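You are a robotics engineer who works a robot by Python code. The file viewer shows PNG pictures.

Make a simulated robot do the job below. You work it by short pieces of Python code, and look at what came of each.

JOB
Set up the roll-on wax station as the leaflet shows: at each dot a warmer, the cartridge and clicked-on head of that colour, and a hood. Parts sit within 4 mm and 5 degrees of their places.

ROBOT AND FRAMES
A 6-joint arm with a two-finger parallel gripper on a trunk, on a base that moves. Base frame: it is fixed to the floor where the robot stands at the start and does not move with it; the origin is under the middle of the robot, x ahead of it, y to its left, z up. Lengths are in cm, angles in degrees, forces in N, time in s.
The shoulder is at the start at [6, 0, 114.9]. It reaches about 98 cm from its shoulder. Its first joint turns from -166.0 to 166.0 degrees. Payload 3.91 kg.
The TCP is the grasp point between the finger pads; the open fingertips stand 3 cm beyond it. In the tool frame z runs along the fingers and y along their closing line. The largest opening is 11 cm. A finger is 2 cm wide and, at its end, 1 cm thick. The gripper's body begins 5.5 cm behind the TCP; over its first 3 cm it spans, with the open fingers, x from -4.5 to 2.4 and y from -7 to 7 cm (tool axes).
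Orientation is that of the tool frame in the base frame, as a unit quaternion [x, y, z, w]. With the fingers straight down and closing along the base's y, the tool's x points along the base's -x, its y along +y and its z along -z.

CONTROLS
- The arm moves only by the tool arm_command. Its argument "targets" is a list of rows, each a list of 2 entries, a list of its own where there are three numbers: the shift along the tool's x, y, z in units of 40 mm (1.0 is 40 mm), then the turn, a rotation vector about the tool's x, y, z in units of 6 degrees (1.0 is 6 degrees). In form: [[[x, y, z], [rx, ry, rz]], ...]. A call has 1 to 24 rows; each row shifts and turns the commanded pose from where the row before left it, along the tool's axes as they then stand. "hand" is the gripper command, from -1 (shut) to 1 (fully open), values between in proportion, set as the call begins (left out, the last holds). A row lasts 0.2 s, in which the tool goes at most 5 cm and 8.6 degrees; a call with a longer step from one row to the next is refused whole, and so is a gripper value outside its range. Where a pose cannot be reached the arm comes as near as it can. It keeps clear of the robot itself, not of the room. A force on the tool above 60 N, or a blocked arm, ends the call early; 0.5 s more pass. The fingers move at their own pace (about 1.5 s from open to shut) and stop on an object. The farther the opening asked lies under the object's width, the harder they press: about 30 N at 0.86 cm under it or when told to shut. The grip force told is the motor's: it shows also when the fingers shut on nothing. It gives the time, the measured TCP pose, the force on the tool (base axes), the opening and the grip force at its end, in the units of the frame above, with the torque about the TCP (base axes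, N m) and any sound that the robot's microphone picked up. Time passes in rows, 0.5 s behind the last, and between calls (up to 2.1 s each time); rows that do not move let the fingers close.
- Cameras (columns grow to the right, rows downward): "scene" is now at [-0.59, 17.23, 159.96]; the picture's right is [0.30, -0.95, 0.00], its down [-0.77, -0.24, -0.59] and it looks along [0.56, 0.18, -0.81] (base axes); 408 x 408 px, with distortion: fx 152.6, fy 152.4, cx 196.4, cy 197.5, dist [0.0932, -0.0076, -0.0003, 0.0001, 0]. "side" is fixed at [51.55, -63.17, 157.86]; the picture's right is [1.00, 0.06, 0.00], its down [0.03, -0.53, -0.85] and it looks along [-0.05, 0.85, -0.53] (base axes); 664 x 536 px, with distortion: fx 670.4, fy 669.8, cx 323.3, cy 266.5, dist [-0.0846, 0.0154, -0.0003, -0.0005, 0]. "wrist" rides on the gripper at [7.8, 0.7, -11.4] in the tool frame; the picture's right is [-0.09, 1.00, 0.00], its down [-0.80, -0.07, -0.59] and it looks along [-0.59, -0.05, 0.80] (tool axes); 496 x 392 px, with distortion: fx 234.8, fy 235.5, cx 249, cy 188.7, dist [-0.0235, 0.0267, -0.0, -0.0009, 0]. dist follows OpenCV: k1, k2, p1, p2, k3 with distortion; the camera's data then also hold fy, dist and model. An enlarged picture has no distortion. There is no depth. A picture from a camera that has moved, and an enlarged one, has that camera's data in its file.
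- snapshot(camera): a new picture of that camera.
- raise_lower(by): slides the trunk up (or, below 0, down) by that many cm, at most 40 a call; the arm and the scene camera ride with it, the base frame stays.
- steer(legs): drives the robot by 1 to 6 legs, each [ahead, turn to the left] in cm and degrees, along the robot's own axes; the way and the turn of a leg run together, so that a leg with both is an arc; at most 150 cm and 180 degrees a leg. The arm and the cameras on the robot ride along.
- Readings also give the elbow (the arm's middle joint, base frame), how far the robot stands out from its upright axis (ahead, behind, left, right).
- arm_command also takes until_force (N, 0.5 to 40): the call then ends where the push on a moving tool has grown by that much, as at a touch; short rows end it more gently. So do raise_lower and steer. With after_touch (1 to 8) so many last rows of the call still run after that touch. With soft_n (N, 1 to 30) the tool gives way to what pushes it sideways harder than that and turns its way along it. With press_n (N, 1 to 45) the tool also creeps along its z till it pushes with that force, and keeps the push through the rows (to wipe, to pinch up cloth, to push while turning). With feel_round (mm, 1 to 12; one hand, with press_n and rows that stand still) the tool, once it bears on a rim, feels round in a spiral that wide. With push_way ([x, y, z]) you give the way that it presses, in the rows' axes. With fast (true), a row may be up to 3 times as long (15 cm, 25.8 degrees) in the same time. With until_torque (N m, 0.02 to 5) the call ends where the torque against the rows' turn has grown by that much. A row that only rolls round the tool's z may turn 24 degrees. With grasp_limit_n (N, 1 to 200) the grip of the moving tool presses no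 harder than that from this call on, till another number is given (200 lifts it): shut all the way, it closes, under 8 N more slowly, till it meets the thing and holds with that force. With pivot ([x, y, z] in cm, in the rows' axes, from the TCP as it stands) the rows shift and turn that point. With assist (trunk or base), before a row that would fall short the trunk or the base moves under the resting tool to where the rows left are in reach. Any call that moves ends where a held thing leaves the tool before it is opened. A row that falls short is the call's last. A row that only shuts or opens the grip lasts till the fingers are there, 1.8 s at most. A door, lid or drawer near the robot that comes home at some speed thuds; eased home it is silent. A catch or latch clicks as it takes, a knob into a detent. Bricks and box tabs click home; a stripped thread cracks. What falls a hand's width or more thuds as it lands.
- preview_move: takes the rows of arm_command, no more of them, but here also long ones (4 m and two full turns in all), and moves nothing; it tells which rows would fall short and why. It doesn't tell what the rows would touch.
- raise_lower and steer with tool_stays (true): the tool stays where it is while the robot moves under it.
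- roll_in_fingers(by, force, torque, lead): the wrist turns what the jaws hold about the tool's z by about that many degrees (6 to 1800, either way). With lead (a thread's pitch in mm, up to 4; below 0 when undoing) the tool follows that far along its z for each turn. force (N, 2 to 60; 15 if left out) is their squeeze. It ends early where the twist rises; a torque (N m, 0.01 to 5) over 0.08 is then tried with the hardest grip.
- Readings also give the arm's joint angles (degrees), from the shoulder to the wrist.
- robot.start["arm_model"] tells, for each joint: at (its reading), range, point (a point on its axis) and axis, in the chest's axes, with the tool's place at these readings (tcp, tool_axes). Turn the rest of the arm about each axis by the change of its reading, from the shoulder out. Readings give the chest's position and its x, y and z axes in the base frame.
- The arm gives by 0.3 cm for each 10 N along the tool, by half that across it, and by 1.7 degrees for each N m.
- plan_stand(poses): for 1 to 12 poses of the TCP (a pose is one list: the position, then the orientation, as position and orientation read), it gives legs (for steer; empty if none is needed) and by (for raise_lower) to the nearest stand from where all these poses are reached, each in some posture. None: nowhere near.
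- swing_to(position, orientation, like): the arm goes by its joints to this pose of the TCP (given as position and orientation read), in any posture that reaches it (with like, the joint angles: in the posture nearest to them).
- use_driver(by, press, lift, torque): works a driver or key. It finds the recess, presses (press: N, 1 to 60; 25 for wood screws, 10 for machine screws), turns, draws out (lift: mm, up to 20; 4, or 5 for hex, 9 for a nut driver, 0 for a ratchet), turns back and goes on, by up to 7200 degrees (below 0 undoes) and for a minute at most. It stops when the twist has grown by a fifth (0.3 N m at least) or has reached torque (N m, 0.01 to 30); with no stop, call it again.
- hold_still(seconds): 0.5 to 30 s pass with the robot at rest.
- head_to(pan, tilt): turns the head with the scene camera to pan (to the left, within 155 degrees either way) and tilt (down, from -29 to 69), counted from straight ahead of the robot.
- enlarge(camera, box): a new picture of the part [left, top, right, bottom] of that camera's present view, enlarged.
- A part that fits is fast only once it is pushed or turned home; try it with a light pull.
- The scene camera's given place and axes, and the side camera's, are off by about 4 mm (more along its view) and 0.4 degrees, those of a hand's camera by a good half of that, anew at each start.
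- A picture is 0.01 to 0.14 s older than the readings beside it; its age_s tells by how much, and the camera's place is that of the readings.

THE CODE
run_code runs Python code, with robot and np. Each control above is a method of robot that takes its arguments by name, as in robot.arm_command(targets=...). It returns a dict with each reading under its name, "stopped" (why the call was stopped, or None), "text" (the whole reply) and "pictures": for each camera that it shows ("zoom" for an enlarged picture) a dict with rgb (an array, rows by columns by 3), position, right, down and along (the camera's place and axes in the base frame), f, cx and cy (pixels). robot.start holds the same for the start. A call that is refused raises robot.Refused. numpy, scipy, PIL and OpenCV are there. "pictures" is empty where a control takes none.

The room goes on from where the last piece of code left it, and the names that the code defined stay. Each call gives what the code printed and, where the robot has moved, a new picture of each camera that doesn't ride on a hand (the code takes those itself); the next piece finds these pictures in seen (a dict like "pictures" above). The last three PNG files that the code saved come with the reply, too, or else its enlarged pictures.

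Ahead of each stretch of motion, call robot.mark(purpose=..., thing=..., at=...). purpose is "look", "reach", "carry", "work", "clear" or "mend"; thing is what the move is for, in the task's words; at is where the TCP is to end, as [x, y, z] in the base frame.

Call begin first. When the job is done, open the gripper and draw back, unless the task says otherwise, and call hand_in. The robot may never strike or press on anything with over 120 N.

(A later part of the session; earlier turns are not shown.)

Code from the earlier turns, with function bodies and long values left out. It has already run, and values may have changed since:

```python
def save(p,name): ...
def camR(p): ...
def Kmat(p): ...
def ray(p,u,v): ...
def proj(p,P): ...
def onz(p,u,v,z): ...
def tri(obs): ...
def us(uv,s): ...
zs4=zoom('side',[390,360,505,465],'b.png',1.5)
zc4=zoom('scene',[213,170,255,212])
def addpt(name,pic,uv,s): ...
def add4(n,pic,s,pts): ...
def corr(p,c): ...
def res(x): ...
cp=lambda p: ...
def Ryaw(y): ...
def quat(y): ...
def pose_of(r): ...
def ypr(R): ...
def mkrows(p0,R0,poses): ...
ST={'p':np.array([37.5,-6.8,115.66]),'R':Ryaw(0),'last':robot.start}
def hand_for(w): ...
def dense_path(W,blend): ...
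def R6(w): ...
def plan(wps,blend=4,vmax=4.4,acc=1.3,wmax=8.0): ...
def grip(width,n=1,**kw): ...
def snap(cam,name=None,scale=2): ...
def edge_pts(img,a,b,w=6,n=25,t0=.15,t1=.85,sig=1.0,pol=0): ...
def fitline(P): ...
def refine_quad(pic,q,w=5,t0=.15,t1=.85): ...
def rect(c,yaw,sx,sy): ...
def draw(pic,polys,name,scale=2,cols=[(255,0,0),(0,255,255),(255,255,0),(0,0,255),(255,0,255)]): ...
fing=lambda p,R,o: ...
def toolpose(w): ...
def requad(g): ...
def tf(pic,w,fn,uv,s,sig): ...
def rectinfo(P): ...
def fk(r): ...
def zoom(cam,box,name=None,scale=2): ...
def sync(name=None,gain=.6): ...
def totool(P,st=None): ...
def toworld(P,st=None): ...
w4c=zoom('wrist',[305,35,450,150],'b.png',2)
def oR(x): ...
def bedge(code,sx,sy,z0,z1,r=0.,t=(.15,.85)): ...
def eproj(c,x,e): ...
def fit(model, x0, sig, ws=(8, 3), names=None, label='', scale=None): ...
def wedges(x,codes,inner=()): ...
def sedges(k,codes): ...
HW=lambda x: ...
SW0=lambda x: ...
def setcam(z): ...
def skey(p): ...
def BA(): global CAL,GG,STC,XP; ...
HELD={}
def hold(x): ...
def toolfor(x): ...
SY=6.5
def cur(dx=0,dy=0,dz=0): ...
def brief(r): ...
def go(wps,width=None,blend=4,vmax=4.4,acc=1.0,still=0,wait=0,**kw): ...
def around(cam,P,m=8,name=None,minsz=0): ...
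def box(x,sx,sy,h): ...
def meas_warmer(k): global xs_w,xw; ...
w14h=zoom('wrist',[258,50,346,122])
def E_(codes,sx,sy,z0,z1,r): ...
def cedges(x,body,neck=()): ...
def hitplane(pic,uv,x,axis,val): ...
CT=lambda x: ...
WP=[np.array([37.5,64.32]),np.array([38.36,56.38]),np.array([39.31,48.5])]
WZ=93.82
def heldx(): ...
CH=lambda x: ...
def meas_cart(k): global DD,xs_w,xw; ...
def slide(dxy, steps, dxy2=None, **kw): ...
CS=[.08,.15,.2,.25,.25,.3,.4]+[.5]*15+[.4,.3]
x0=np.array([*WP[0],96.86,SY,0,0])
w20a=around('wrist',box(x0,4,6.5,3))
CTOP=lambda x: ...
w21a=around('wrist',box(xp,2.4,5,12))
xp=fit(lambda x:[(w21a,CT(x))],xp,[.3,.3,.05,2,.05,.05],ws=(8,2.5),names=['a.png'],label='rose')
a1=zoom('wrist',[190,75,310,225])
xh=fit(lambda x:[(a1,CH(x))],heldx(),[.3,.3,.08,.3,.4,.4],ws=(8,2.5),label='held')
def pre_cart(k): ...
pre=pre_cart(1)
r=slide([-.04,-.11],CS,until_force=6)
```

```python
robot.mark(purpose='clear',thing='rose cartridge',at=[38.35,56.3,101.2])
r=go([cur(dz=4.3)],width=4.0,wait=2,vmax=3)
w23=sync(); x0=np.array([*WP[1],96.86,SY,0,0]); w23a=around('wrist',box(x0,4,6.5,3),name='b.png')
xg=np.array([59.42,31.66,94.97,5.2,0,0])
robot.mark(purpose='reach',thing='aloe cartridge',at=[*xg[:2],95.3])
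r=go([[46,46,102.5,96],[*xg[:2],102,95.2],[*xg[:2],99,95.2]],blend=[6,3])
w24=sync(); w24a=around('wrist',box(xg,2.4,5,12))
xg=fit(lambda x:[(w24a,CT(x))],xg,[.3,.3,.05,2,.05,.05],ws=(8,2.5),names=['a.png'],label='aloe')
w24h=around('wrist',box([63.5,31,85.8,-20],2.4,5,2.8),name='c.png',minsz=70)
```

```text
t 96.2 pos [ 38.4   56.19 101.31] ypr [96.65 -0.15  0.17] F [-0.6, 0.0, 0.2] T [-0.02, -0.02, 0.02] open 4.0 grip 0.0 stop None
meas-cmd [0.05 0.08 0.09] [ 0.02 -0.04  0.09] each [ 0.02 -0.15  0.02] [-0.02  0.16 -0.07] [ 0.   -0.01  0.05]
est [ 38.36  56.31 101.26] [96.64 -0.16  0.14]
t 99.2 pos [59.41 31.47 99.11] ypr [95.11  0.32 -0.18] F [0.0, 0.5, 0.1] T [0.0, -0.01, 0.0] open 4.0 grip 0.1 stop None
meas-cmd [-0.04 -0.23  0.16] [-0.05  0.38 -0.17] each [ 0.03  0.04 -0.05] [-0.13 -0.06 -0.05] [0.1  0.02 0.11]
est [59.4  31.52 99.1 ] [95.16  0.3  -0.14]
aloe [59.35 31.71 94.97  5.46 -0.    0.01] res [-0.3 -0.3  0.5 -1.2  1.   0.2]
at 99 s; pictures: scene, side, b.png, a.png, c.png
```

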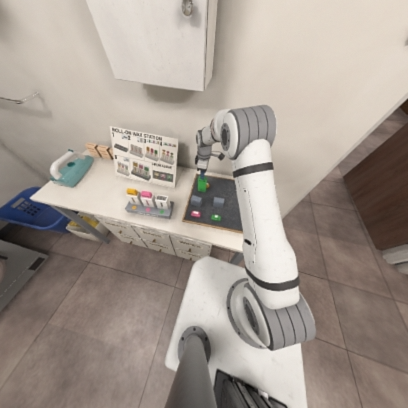

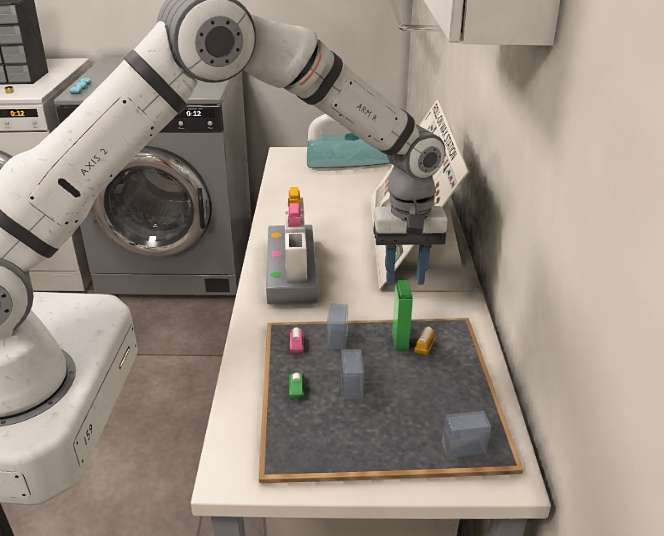

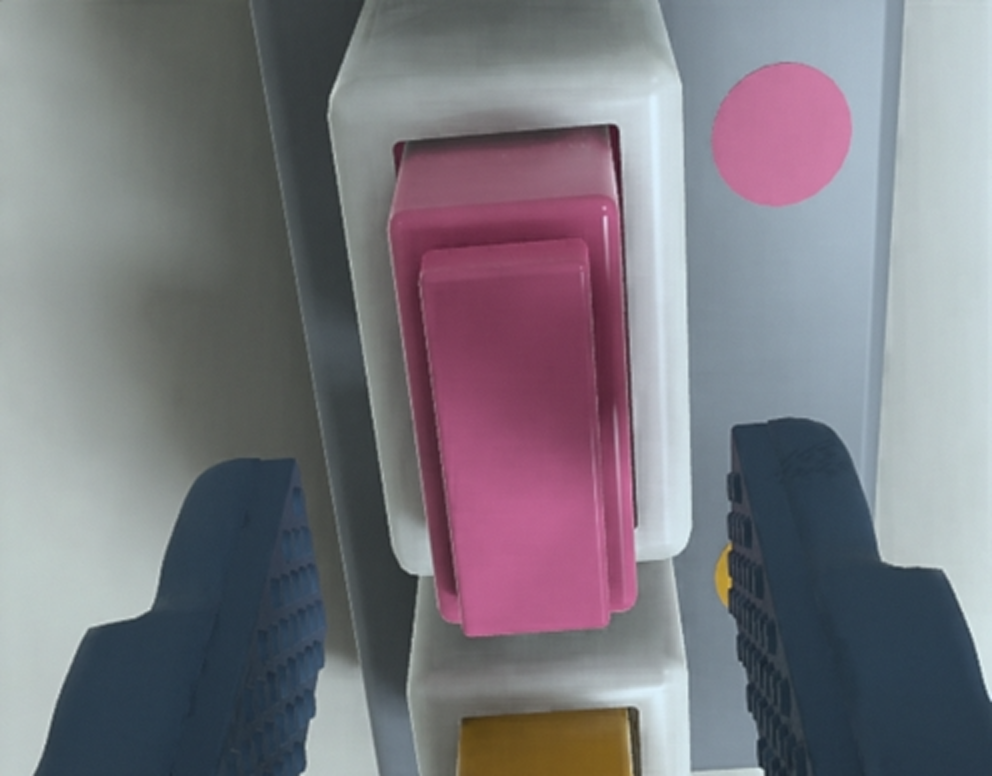

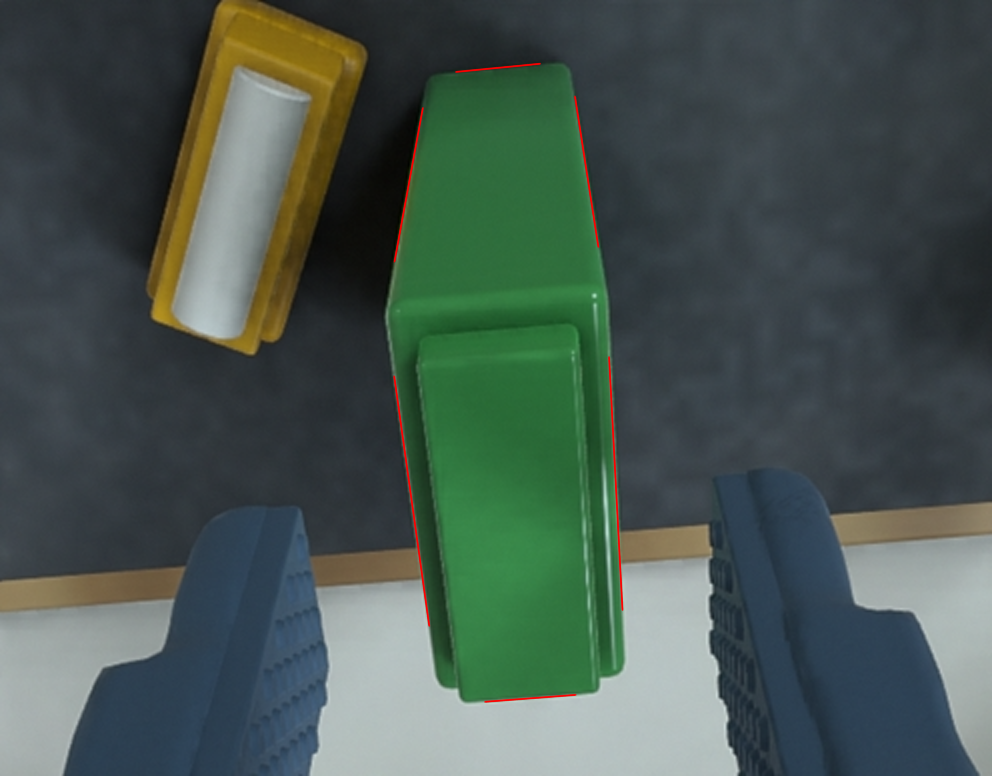

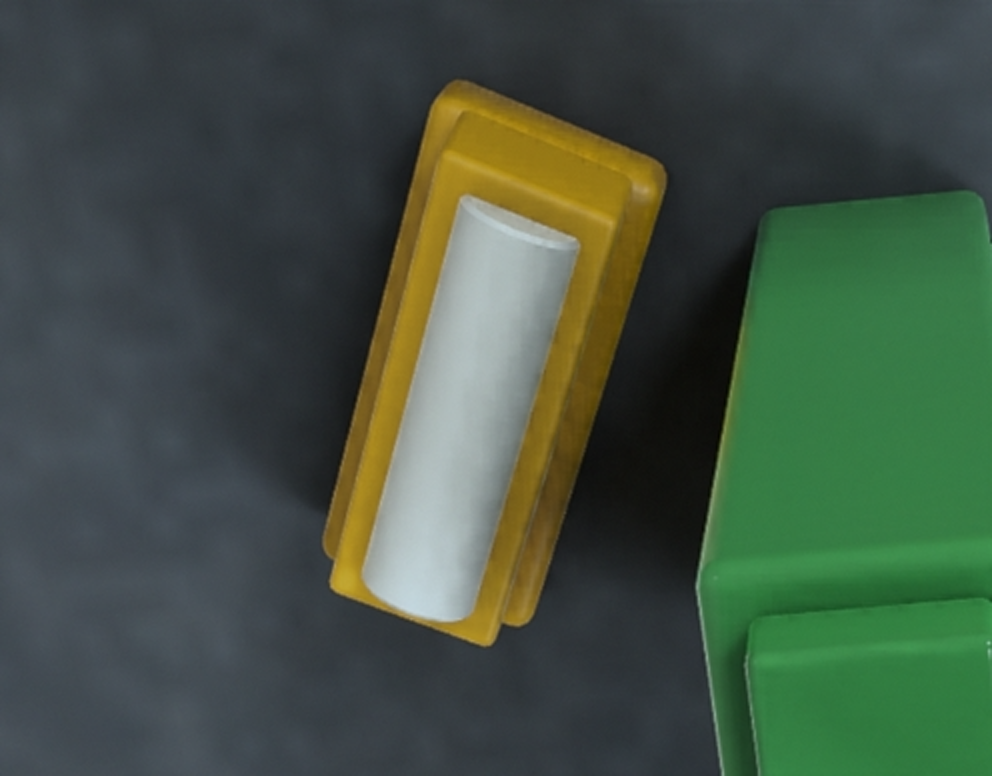

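```python
r=go([[59.37,31.58,98,95.16,.3,-.14],[59.37,31.58,95.3,95.16,.3,-.14]],blend=1,vmax=2,acc=.7)
r=grip(0,n=2); assert 2.1<r['opening']<2.6
hold(np.array([59.37,31.62,95,5.2,0,0])); a1=zoom('wrist',[190,75,310,225])
xh=fit(lambda x:[(a1,CH(x))],heldx(),[.3,.3,.08,.3,.4,.4],ws=(8,2.5),label='held'); hold(xh); print(HELD['p'])
pre=pre_cart(2); print(pre)
robot.mark(purpose='carry',thing='aloe cartridge',at=[*WP[2],97.1])
r=go([[59,31.8,103,95.3],[49,40.5,108,95.9],pre+[0,0,2.2,0,0,0],pre],blend=[4,5,2],acc=.6,vmax=4)
w25=sync(); meas_cart(2)
```

```text
t 100.6 pos [59.31 31.71 95.11] ypr [95.11  0.32 -0.18] F [0.6, -0.1, 1.1] T [0.0, 0.02, 0.01] open 4.0 grip 0.0 stop None
t 101.6 pos [59.36 31.61 95.26] ypr [95.11  0.39 -0.26] F [-0.7, 1.2, 0.3] T [0.01, 0.01, -0.01] open 2.33 grip 29.9 stop None
    {'mean force': [-0.17, -0.32, -0.07]}
held [59.36 31.55 95.09  5.19 -0.02  0.19] res [-0.2 -0.3  0.3 -0.8  1.1  0. ]
[0.03 0.01 0.21]
[ 39.22  48.47 106.55  96.5   -0.15  -0.05]
t 105.1 pos [ 39.11  48.65 106.17] ypr [96.16 -0.33 -0.14] F [0.1, -0.8, -1.6] T [0.0, -0.01, 0.03] open 2.33 grip 29.9 stop None
meas-cmd [-0.1   0.16 -0.29] [-0.31 -0.22 -0.06] each [-0.01  0.02 -0.08] [-0.02  0.01 -0.07] [ 0.02 -0.03  0.15]
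est [ 39.16  48.56 106.37] [96.25 -0.33 -0.1 ]
warmer mouth [39.29 48.46 93.82  6.53 -0.    0.  ] res [-0. -0.  0.]
cart wrist [ 39.15  48.54 106.15   6.34  -0.62   0.26] res [ 0.3  0.9  0.4 -0.2 -1.   0.  -0.2 -0.  -0.2]
cart both [ 39.13  48.67 106.01   6.52  -0.78  -0.29] res [-0.1  0.2  0.9 -0.3 -0.3 -0.2  0.2  0.3 -0.3]
bottom [39.28 48.6  94.23] tool [0.02 0.01 0.22]
bottom [39.29 48.61 94.1 ] tool [-0.11  0.02  0.36]
to go [ 0.01 -0.13 -0.41]
at 105 s; pictures: scene, side, a.png, b.png, c.png
```

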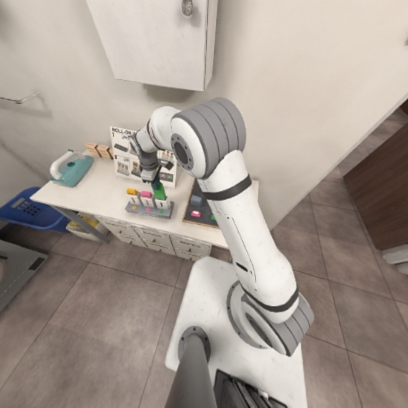

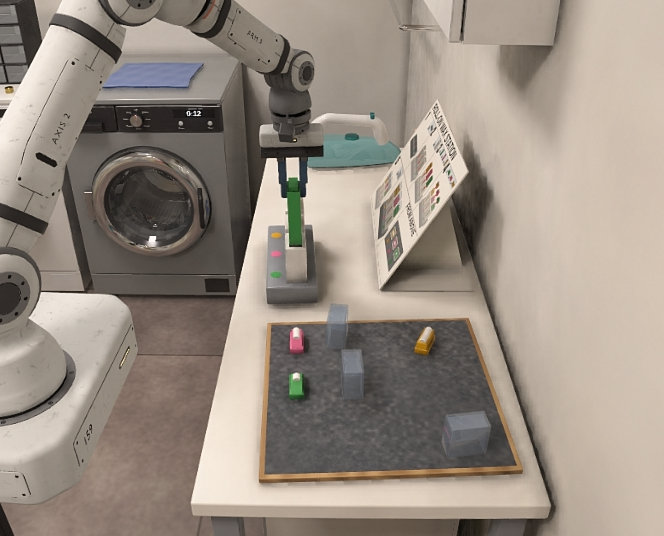

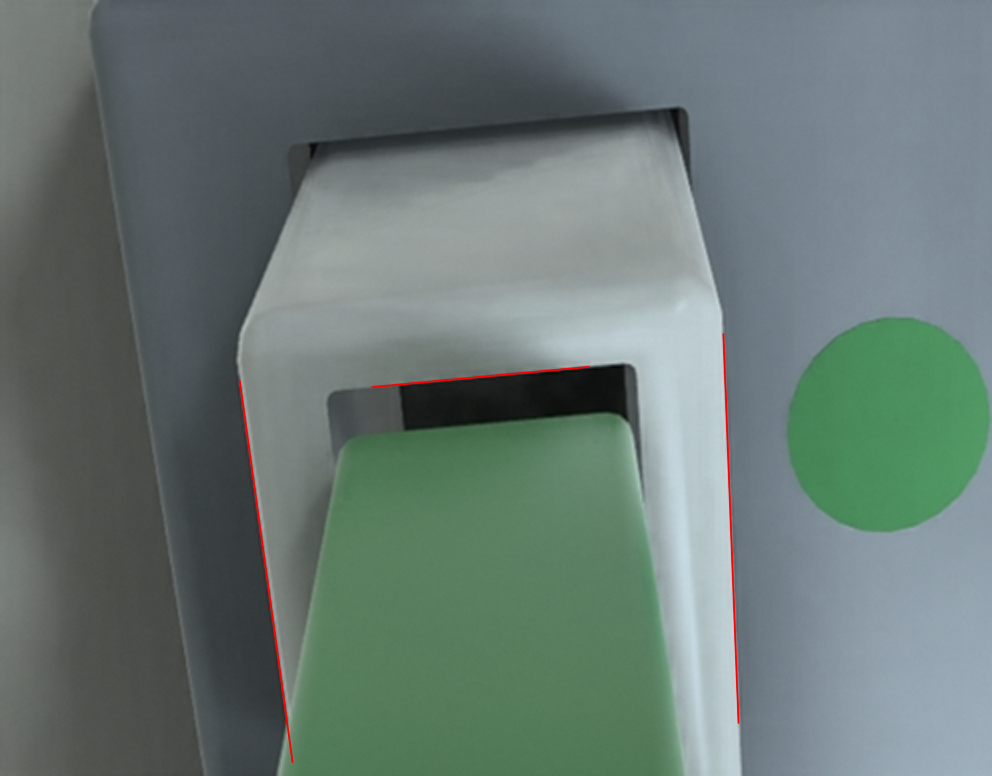

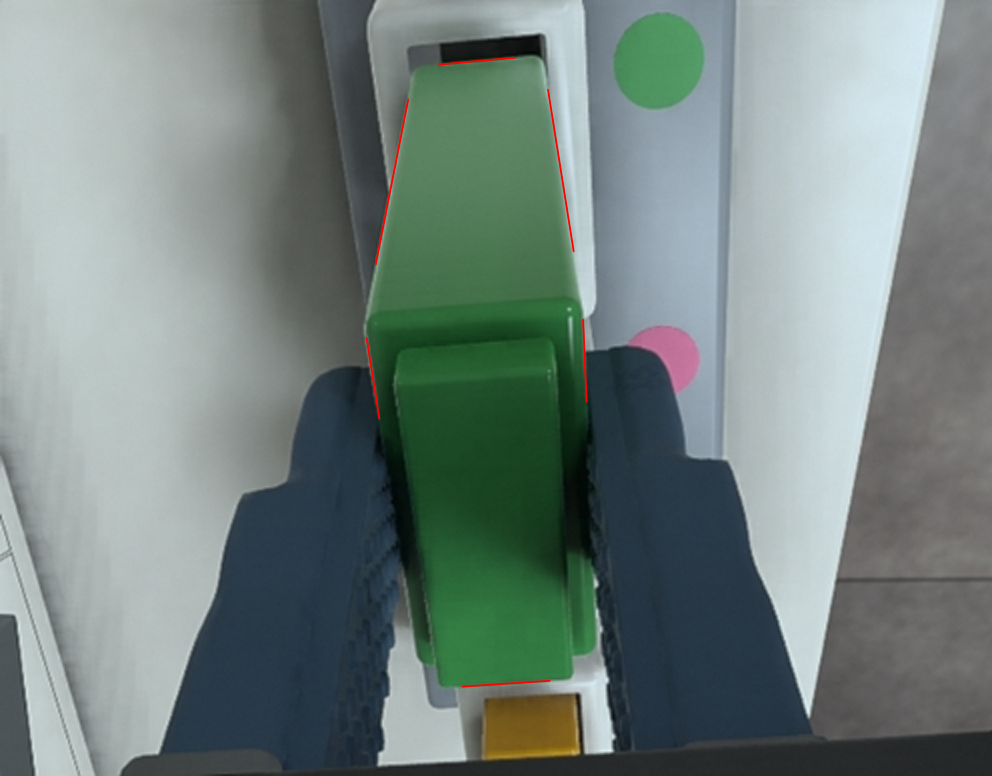

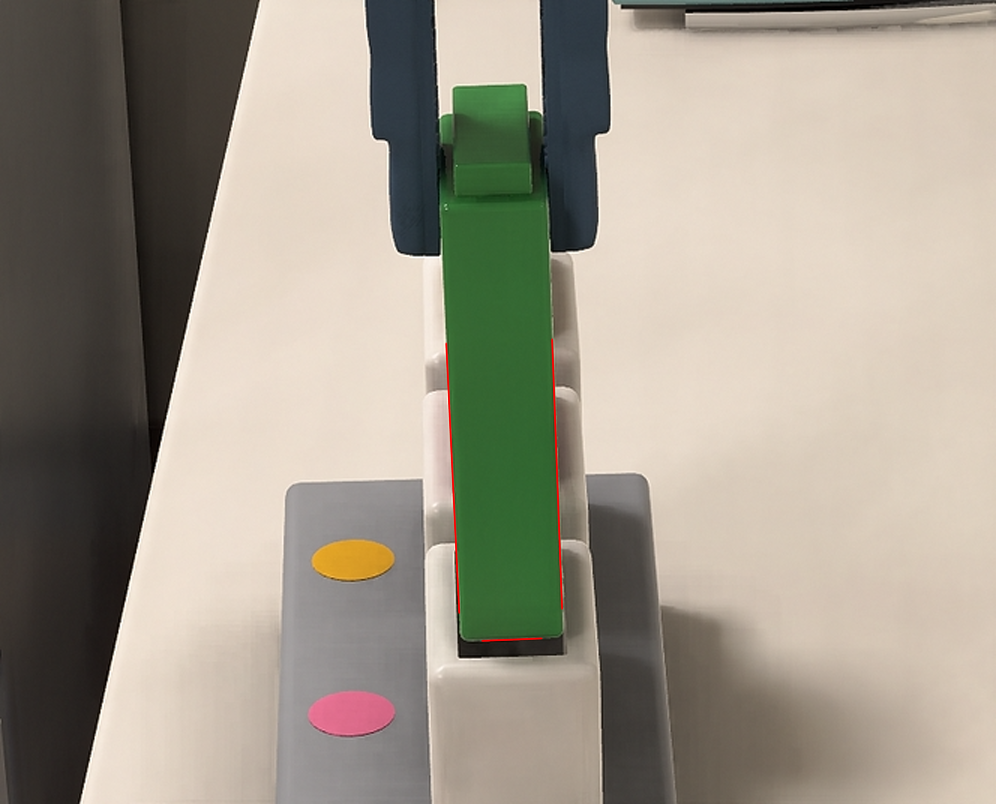

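```python
hold(xw)
r=slide([0,-.08],CS,[.07,-.05],until_force=6); print(heldx())
sh=[around('side',box([*c,85.8,5],3,5,3),name=n,minsz=85) for c,n in (((63.6,31),'a.png'),((41,30.3),'b.png'),((42,18),'c.png'))]
```

```text
t 110.5 pos [39.22 48.43 97.09] ypr [96.16 -0.33 -0.14] F [-0.3, 0.0, -0.1] T [0.01, 0.04, 0.01] open 2.33 grip 30.1 stop stopped in row 24: the force on the tool changed by as much as was ask
[39.21 48.49 96.87  6.34 -0.62  0.26]
at 110 s; pictures: scene, side, a.png, b.png, c.png
```

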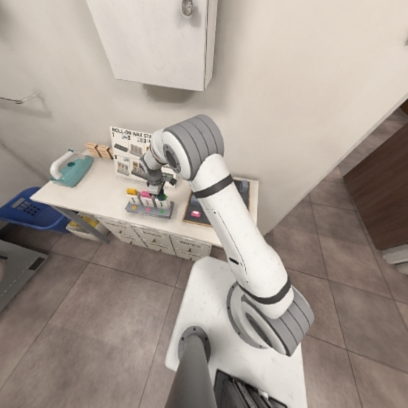

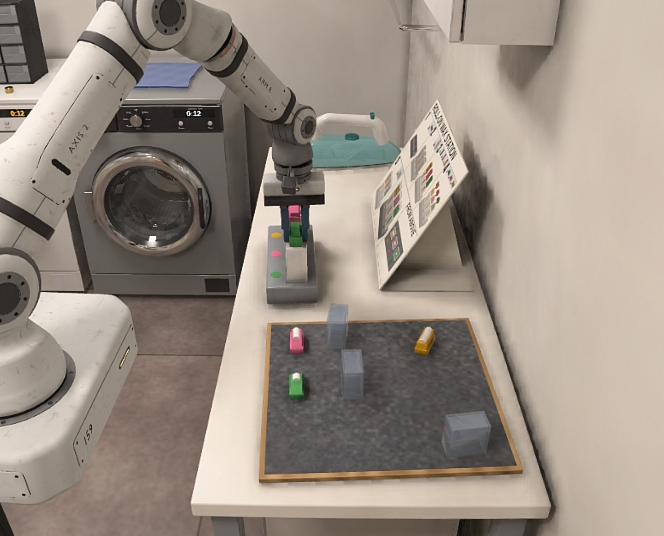

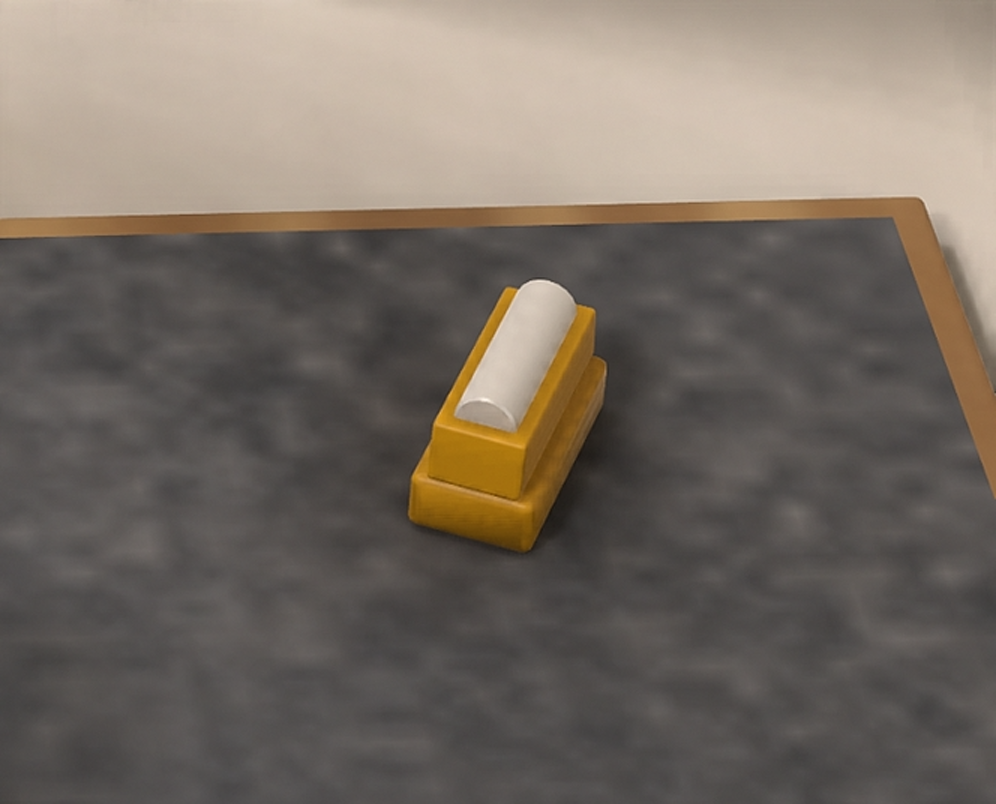

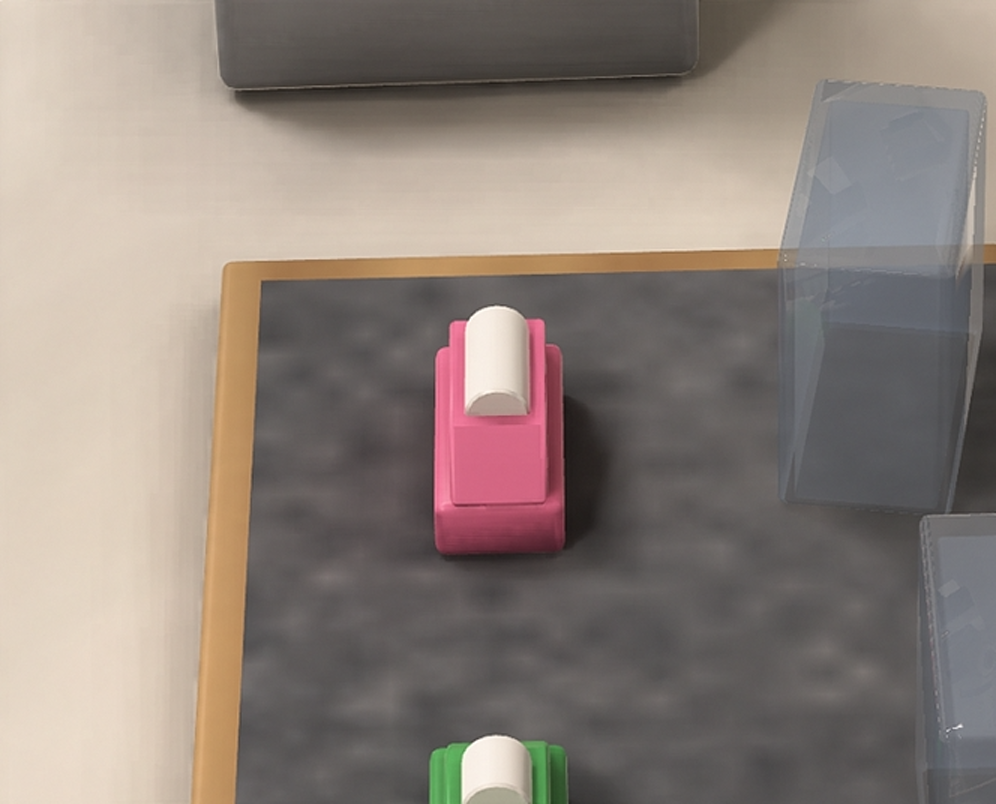

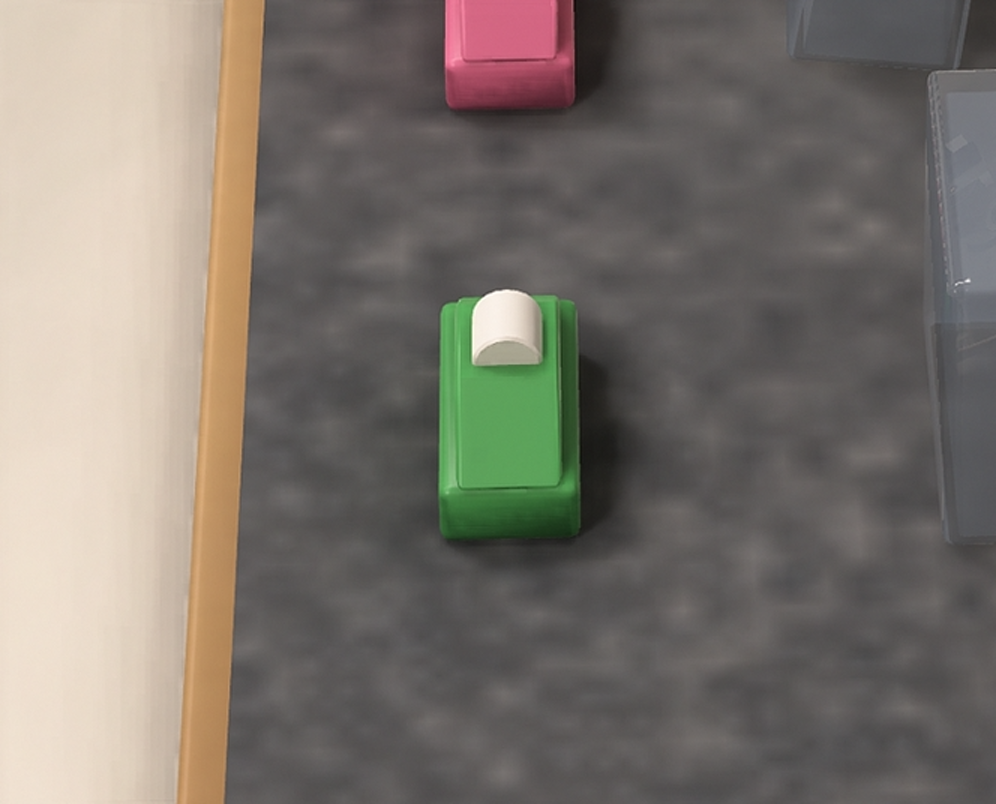

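```python
def hedges(x,skirt,up=()):
    sx,sy,h,ux,uy,uh=x[6:12] if len(x)>6 else HD
    return E_(skirt,sx,sy,0,h,.2)+E_(up,ux,uy,h,uh,.05)
print(onz(cp(w24h),*us((530,385),2),83.5), onz(cp(w4c),*us((755,210),2),83.5),onz(cp(w4c),*us((205,210),2),83.5))
xhy=fit(lambda x:[(w24h,hedges(x,['*--','-*-','+*+'],[('*++',(.03,.25))])),(w14h,hedges(x,['+*-'],['-*+'])),(sh[0],hedges(x,['*--','+*-',('--*',(0,1)),('++*',(0,1))],[('-*+',(.1,.9))]))],[63.4,30.7,82.97,-18,0,0,2.37,4.97,1.1,1.75,4.5,2.3],[.3,.3,.05,3,.02,.02,.1,.1,.05,.1,.2,.2],ws=(20,8,3),names=['a.png',None,'b.png'],label='honey head')
print(hitplane(sh[0],us((470,487),1.5),xhy,1,-2.28),hitplane(sh[0],us((480,434),1.5),xhy,1,-2.22))
```

```text
[63.28 31.08 83.5 ] [40.98 30.14 83.5 ] [42.03 18.65 83.5 ]
honey head [ 63.7   30.88  82.97 -21.05  -0.     0.     2.41   5.04   1.1    1.82   4.3    2.38] res [ 0.  -0.3 -0.   0.6 -1.  -0.5  0.   3.   3.   2.4  3. ]
[ 0.   -2.28  1.07] [ 0.08 -2.22  2.3 ]
at 110 s; pictures: a.png, b.png
```

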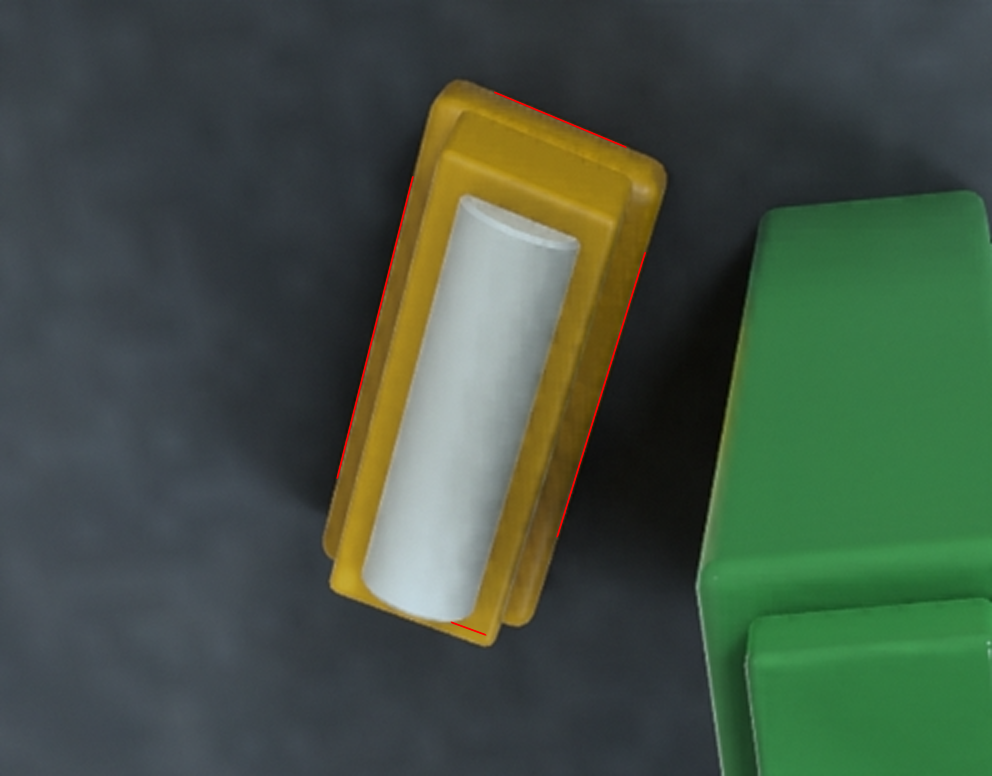

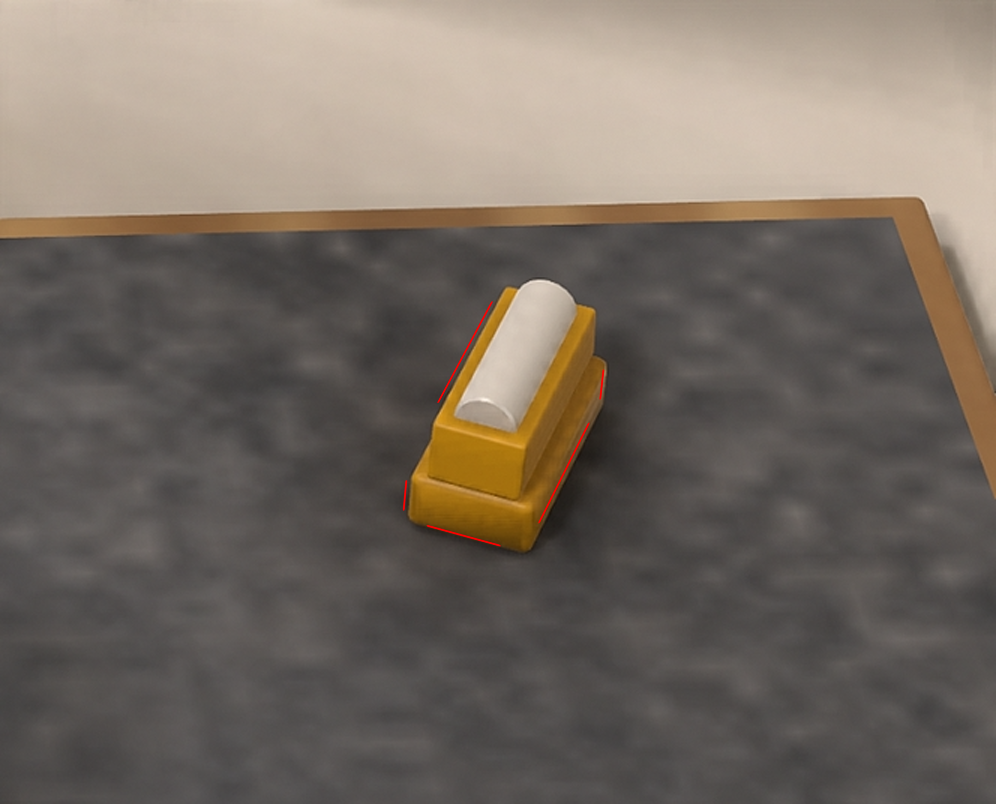

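```python
HD=(2.39,4.99,1.1,1.78,4.46,2.32)
robot.mark(purpose='clear',thing='aloe cartridge',at=[39.2,48.5,101.3])
r=go([cur(dz=4.2)],width=4.0,wait=2,vmax=3)
w26=sync(); x0=np.array([*WP[2],96.86,SY,0,0]); w26a=around('wrist',box(x0,4,6.5,3))
robot.mark(purpose='reach',thing='honey head',at=[63.72,30.88,86.15])
r=go([[47,43,101.3,88],[63.72,30.88,97,69],[63.72,30.88,89.5,69]],blend=[6,6])
w27=sync(); w27a=around('wrist',box(xhy[:6]+[0,0,2.8,0,0,0],2.4,5,2.8),minsz=70)
HT=lambda x:hedges(x,['*--','-*+','+*+'])
xh1=fit(lambda x:[(w27a,HT(x))],xhy[:6],[.3,.3,.05,2,.02,.02],ws=(10,3),names=['a.png'],label='honey head')
s27=around('side',box([*WP[1],97,SY],5,23,3),name='b.png',minsz=85); c27=around('scene',box([*WP[1],97,SY],5,23,13),minsz=50,name='c.png')
```

```text
t 112.5 pos [ 39.25  48.51 101.19] ypr [96.16 -0.33 -0.14] F [1.0, 0.2, -0.2] T [-0.03, -0.03, 0.0] open 4.05 grip 0.0 stop None
meas-cmd [ 0.08  0.02 -0.02] [-0.07  0.02 -0.03] each [-0.05 -0.02 -0.08] [ 0.04  0.05 -0.03] [ 0.01 -0.03  0.11]
est [ 39.27  48.52 101.28] [96.19 -0.31 -0.12]
t 115.5 pos [63.85 30.94 89.27] ypr [69.13  0.07  0.09] F [1.2, 1.0, 0.5] T [-0.01, -0.03, -0.01] open 4.05 grip 0.1 stop None
meas-cmd [ 0.1   0.1  -0.17] [0.15 0.05 0.09] each [ 0.03 -0.04 -0.06] [-0.02  0.06  0.01] [-0.   -0.02  0.05]
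est [63.78 30.94 89.4 ] [69.12  0.04  0.08]
honey head [ 63.64  30.77  83.   -21.05  -0.     0.  ] res [-0. -1.  1.]
at 115 s; pictures: scene, side, a.png, b.png, c.png
```

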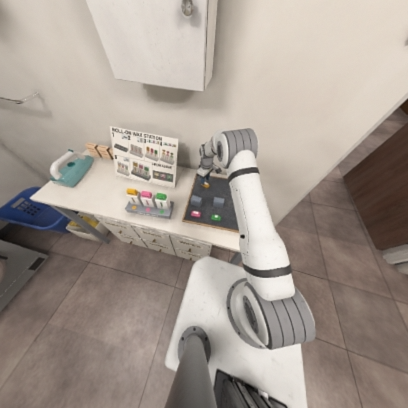

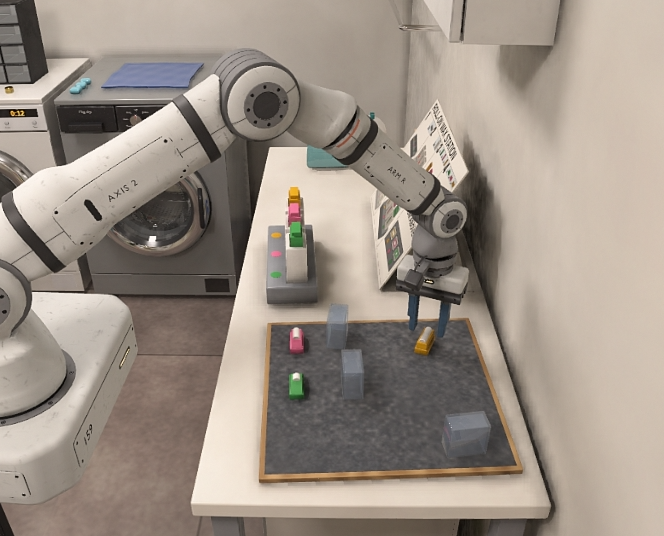

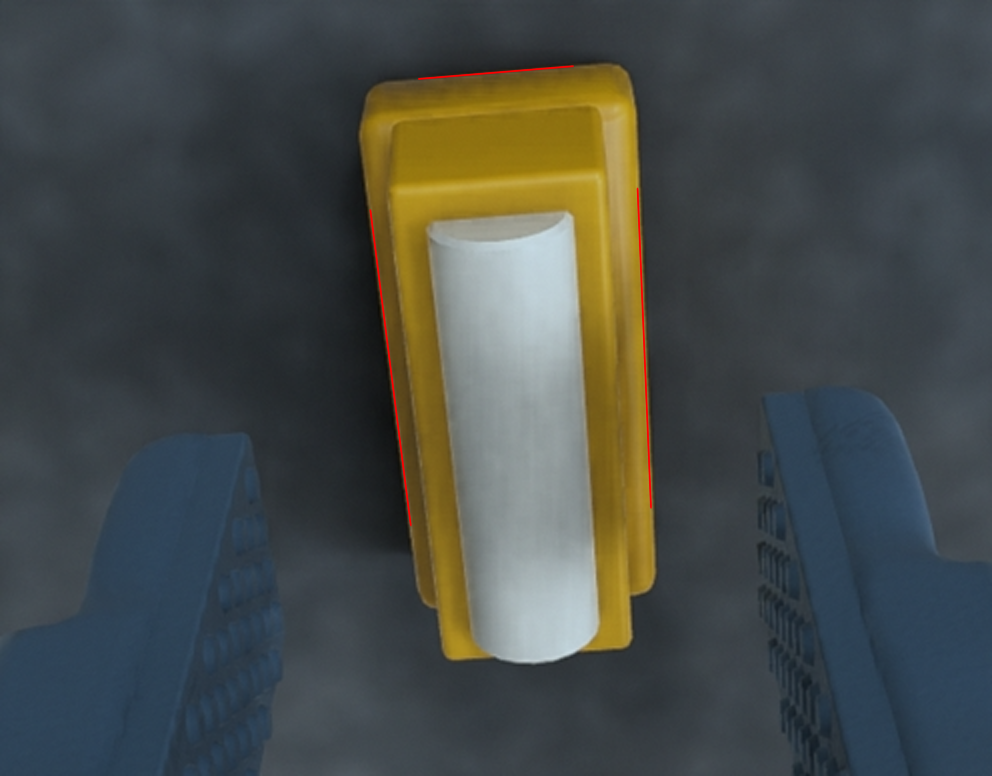

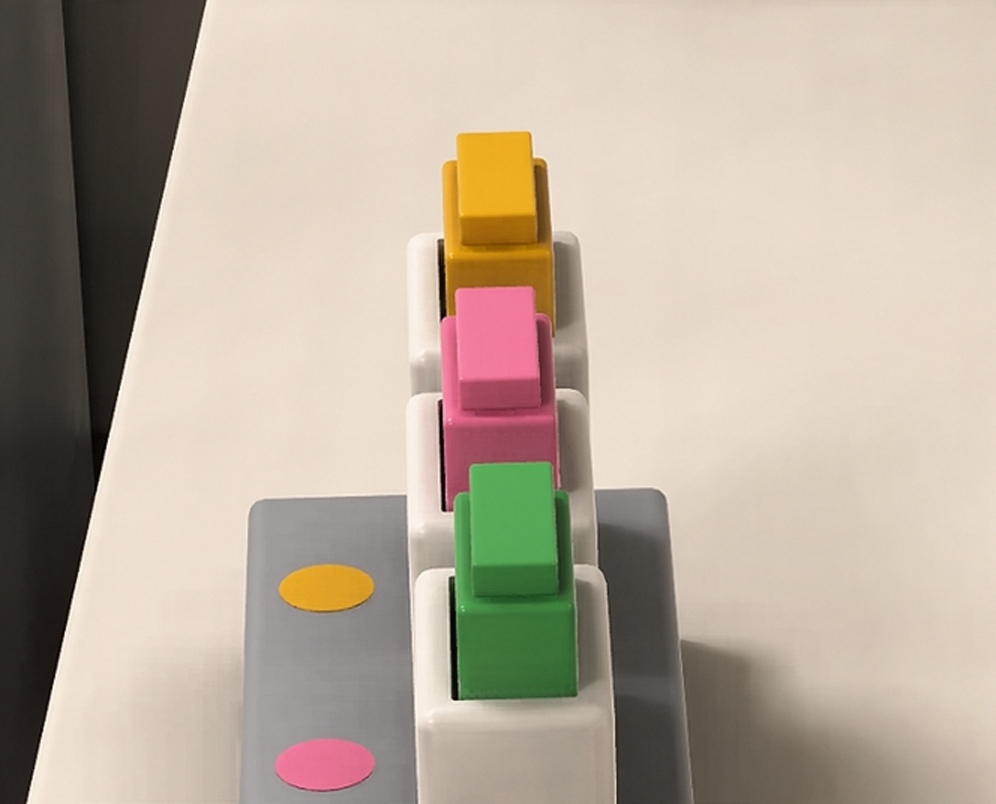

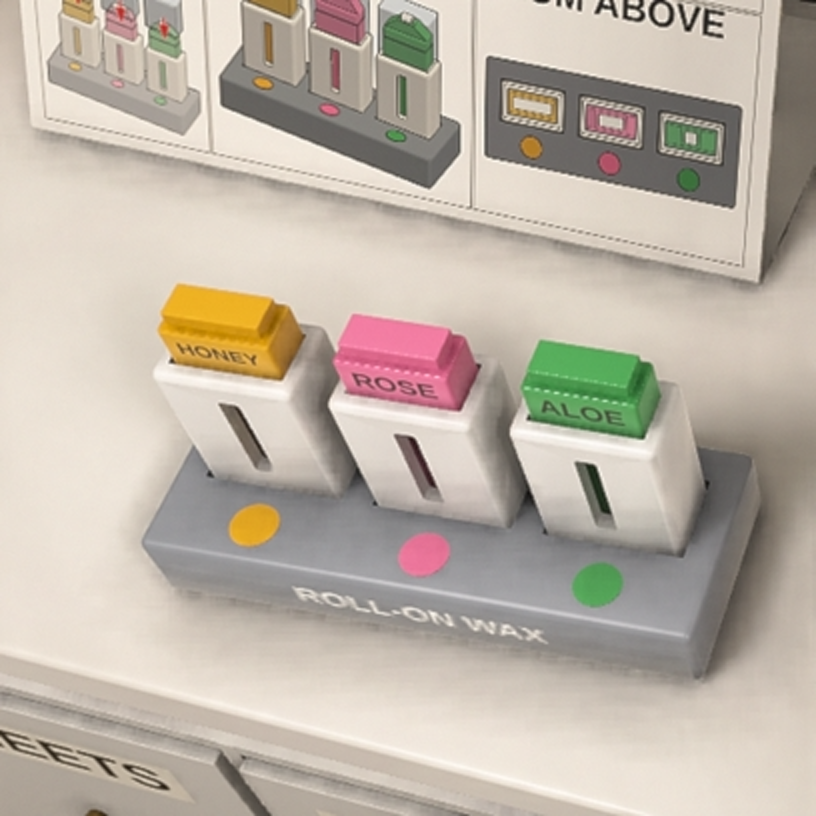

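```python
CS_=[fit(lambda x:[(s27,cedges(x,[],['*++'])+cedges(x,[('-*+',(.5,.95)),('+*+',(.5,.95))] if k==0 else [])+E_(['-+*','++*'],1.76,4.36,-.8,0,.1)),(c27,cedges(x,[('-+*',(.86,.97))],['*++','+*+']))],[*WP[k],96.87,SY,0,0],[.3,.3,.1,.5,.02,.02],ws=(4,2),label=f'cart {k}') for k in range(3)]
r=go([np.r_[63.68,30.82,88.4,ypr(ST['R'])],np.r_[63.68,30.82,86.18,ypr(ST['R'])]],blend=.8,vmax=1,acc=.4)
w28=sync(gain=.7)
r=grip(0,n=2)
hold(np.array([63.68,30.82,82.97,-21,0,0])); a0=zoom('wrist',[195,95,305,205],'a.png')
s28=around('side',box([63.7,30.8,86,0],4,5,3),name='b.png',minsz=85)
```

```text
cart 0 [37.63 64.26 96.74  6.45  0.   -0.  ] res [ 0.2 -0.1  0.1  1.1 -0.5 -0.1  0.1 -0.4]
cart 1 [38.38 56.48 96.75  6.45  0.   -0.  ] res [-0.   1.7 -0.8 -0.5  0.3 -0.1]
cart 2 [39.47 48.47 96.77  6.4   0.   -0.  ] res [ 0.   0.8 -0.7 -0.1 -0.  -0.3]
t 117.0 pos [63.6  30.84 86.1 ] ypr [69.13  0.07  0.09] F [-0.1, 0.2, 0.5] T [-0.01, -0.03, -0.01] open 4.05 grip 0.0 stop None
meas-cmd [-0.03  0.08  0.  ] [ 0.05 -0.02  0.03] each [-0.05 -0.06 -0.08] [-0.03  0.01 -0.06] [0.08 0.05 0.14]
est [63.66 30.87 86.18] [69.16  0.02  0.1 ]
t 117.9 pos [63.62 30.85 86.07] ypr [69.13  0.07  0.09] F [-0.2, 0.4, 0.5] T [0.02, -0.01, 0.0] open 2.32 grip 30.1 stop None
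    {'mean force': [0.16, 0.21, 0.06]}
at 118 s; pictures: scene, side, a.png, b.png
```

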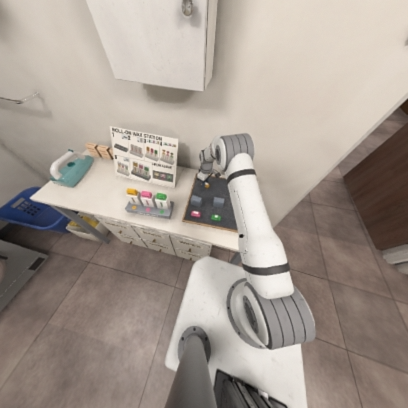

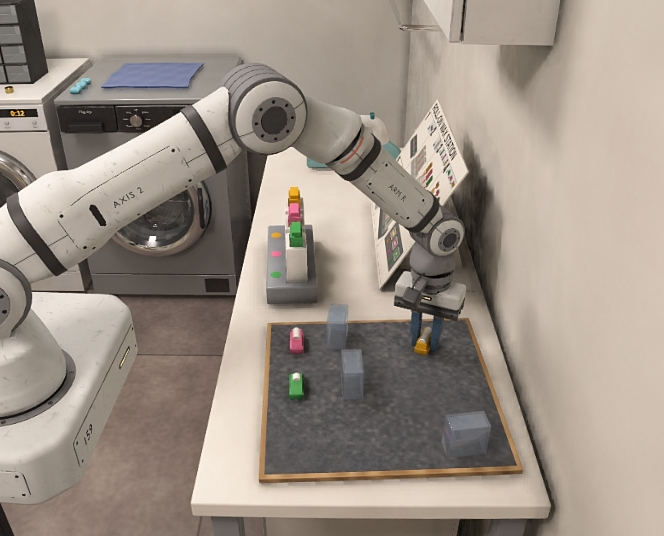

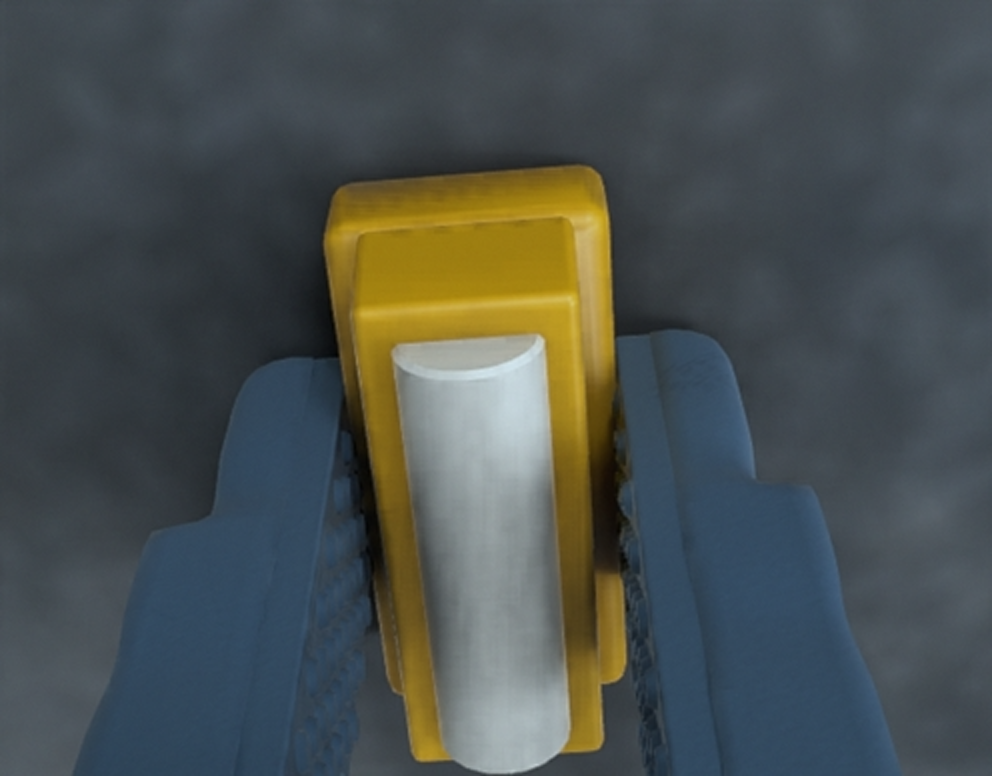

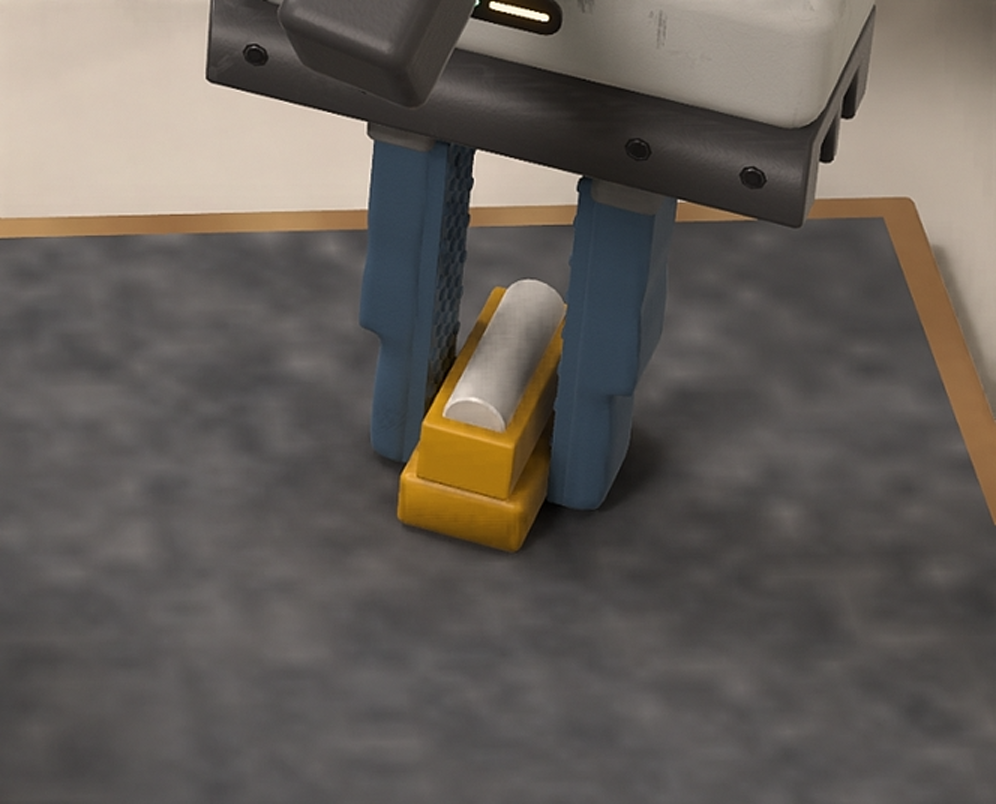

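```python
HH=lambda x:hedges(x,['*--',('-*+',(.02,.2)),('+*+',(.02,.2))])
xh=fit(lambda x:[(a0,HH(x))],heldx(),[.3,.3,.02,.1,.02,.02],ws=(8,2.5),label='held'); hold(xh); print(HELD['p'])
CP=[np.array([37.58,64.24]),np.array([38.36,56.42]),np.array([39.42,48.45])]; CZ=96.8
pre=toolfor([*CP[0],CZ+.75,6.45]); print(pre)
robot.mark(purpose='carry',thing='honey head',at=[*CP[0],99.2])
r=go([[63,31.5,97,70],[49,50,103.5,86],pre+[0,0,2.8,0,0,0],pre],blend=[7,6,2.4],acc=.7,vmax=4.2)
w29=sync()
wa=zoom('wrist',[205,80,290,147],'a.png'); wb=zoom('wrist',[180,70,320,210],'b.png'); s=around('side',box([*CP[0],100,SY],4,6.5,6),minsz=70,name='c.png')
```

```text
held [ 63.63  30.8   82.98 -21.     0.    -0.  ] res [ 0.  -1.1  1.5]
[ 0.09 -0.01  3.2 ]
[ 37.57  64.32 100.75  96.61   0.06   0.08]
t 122.2 pos [ 37.31  64.16 100.72] ypr [96.81  0.24 -0.1 ] F [0.0, -0.6, -0.1] T [0.01, 0.0, 0.04] open 2.32 grip 29.8 stop None
meas-cmd [-0.17 -0.05  0.02] [ 0.24  0.12 -0.15] each [-0.09 -0.11 -0.05] [-0.03  0.14 -0.01] [ 0.12 -0.03  0.06]
est [ 37.47  64.29 100.76] [96.81  0.16 -0.04]
at 122 s; pictures: scene, side, a.png, b.png, c.png
```

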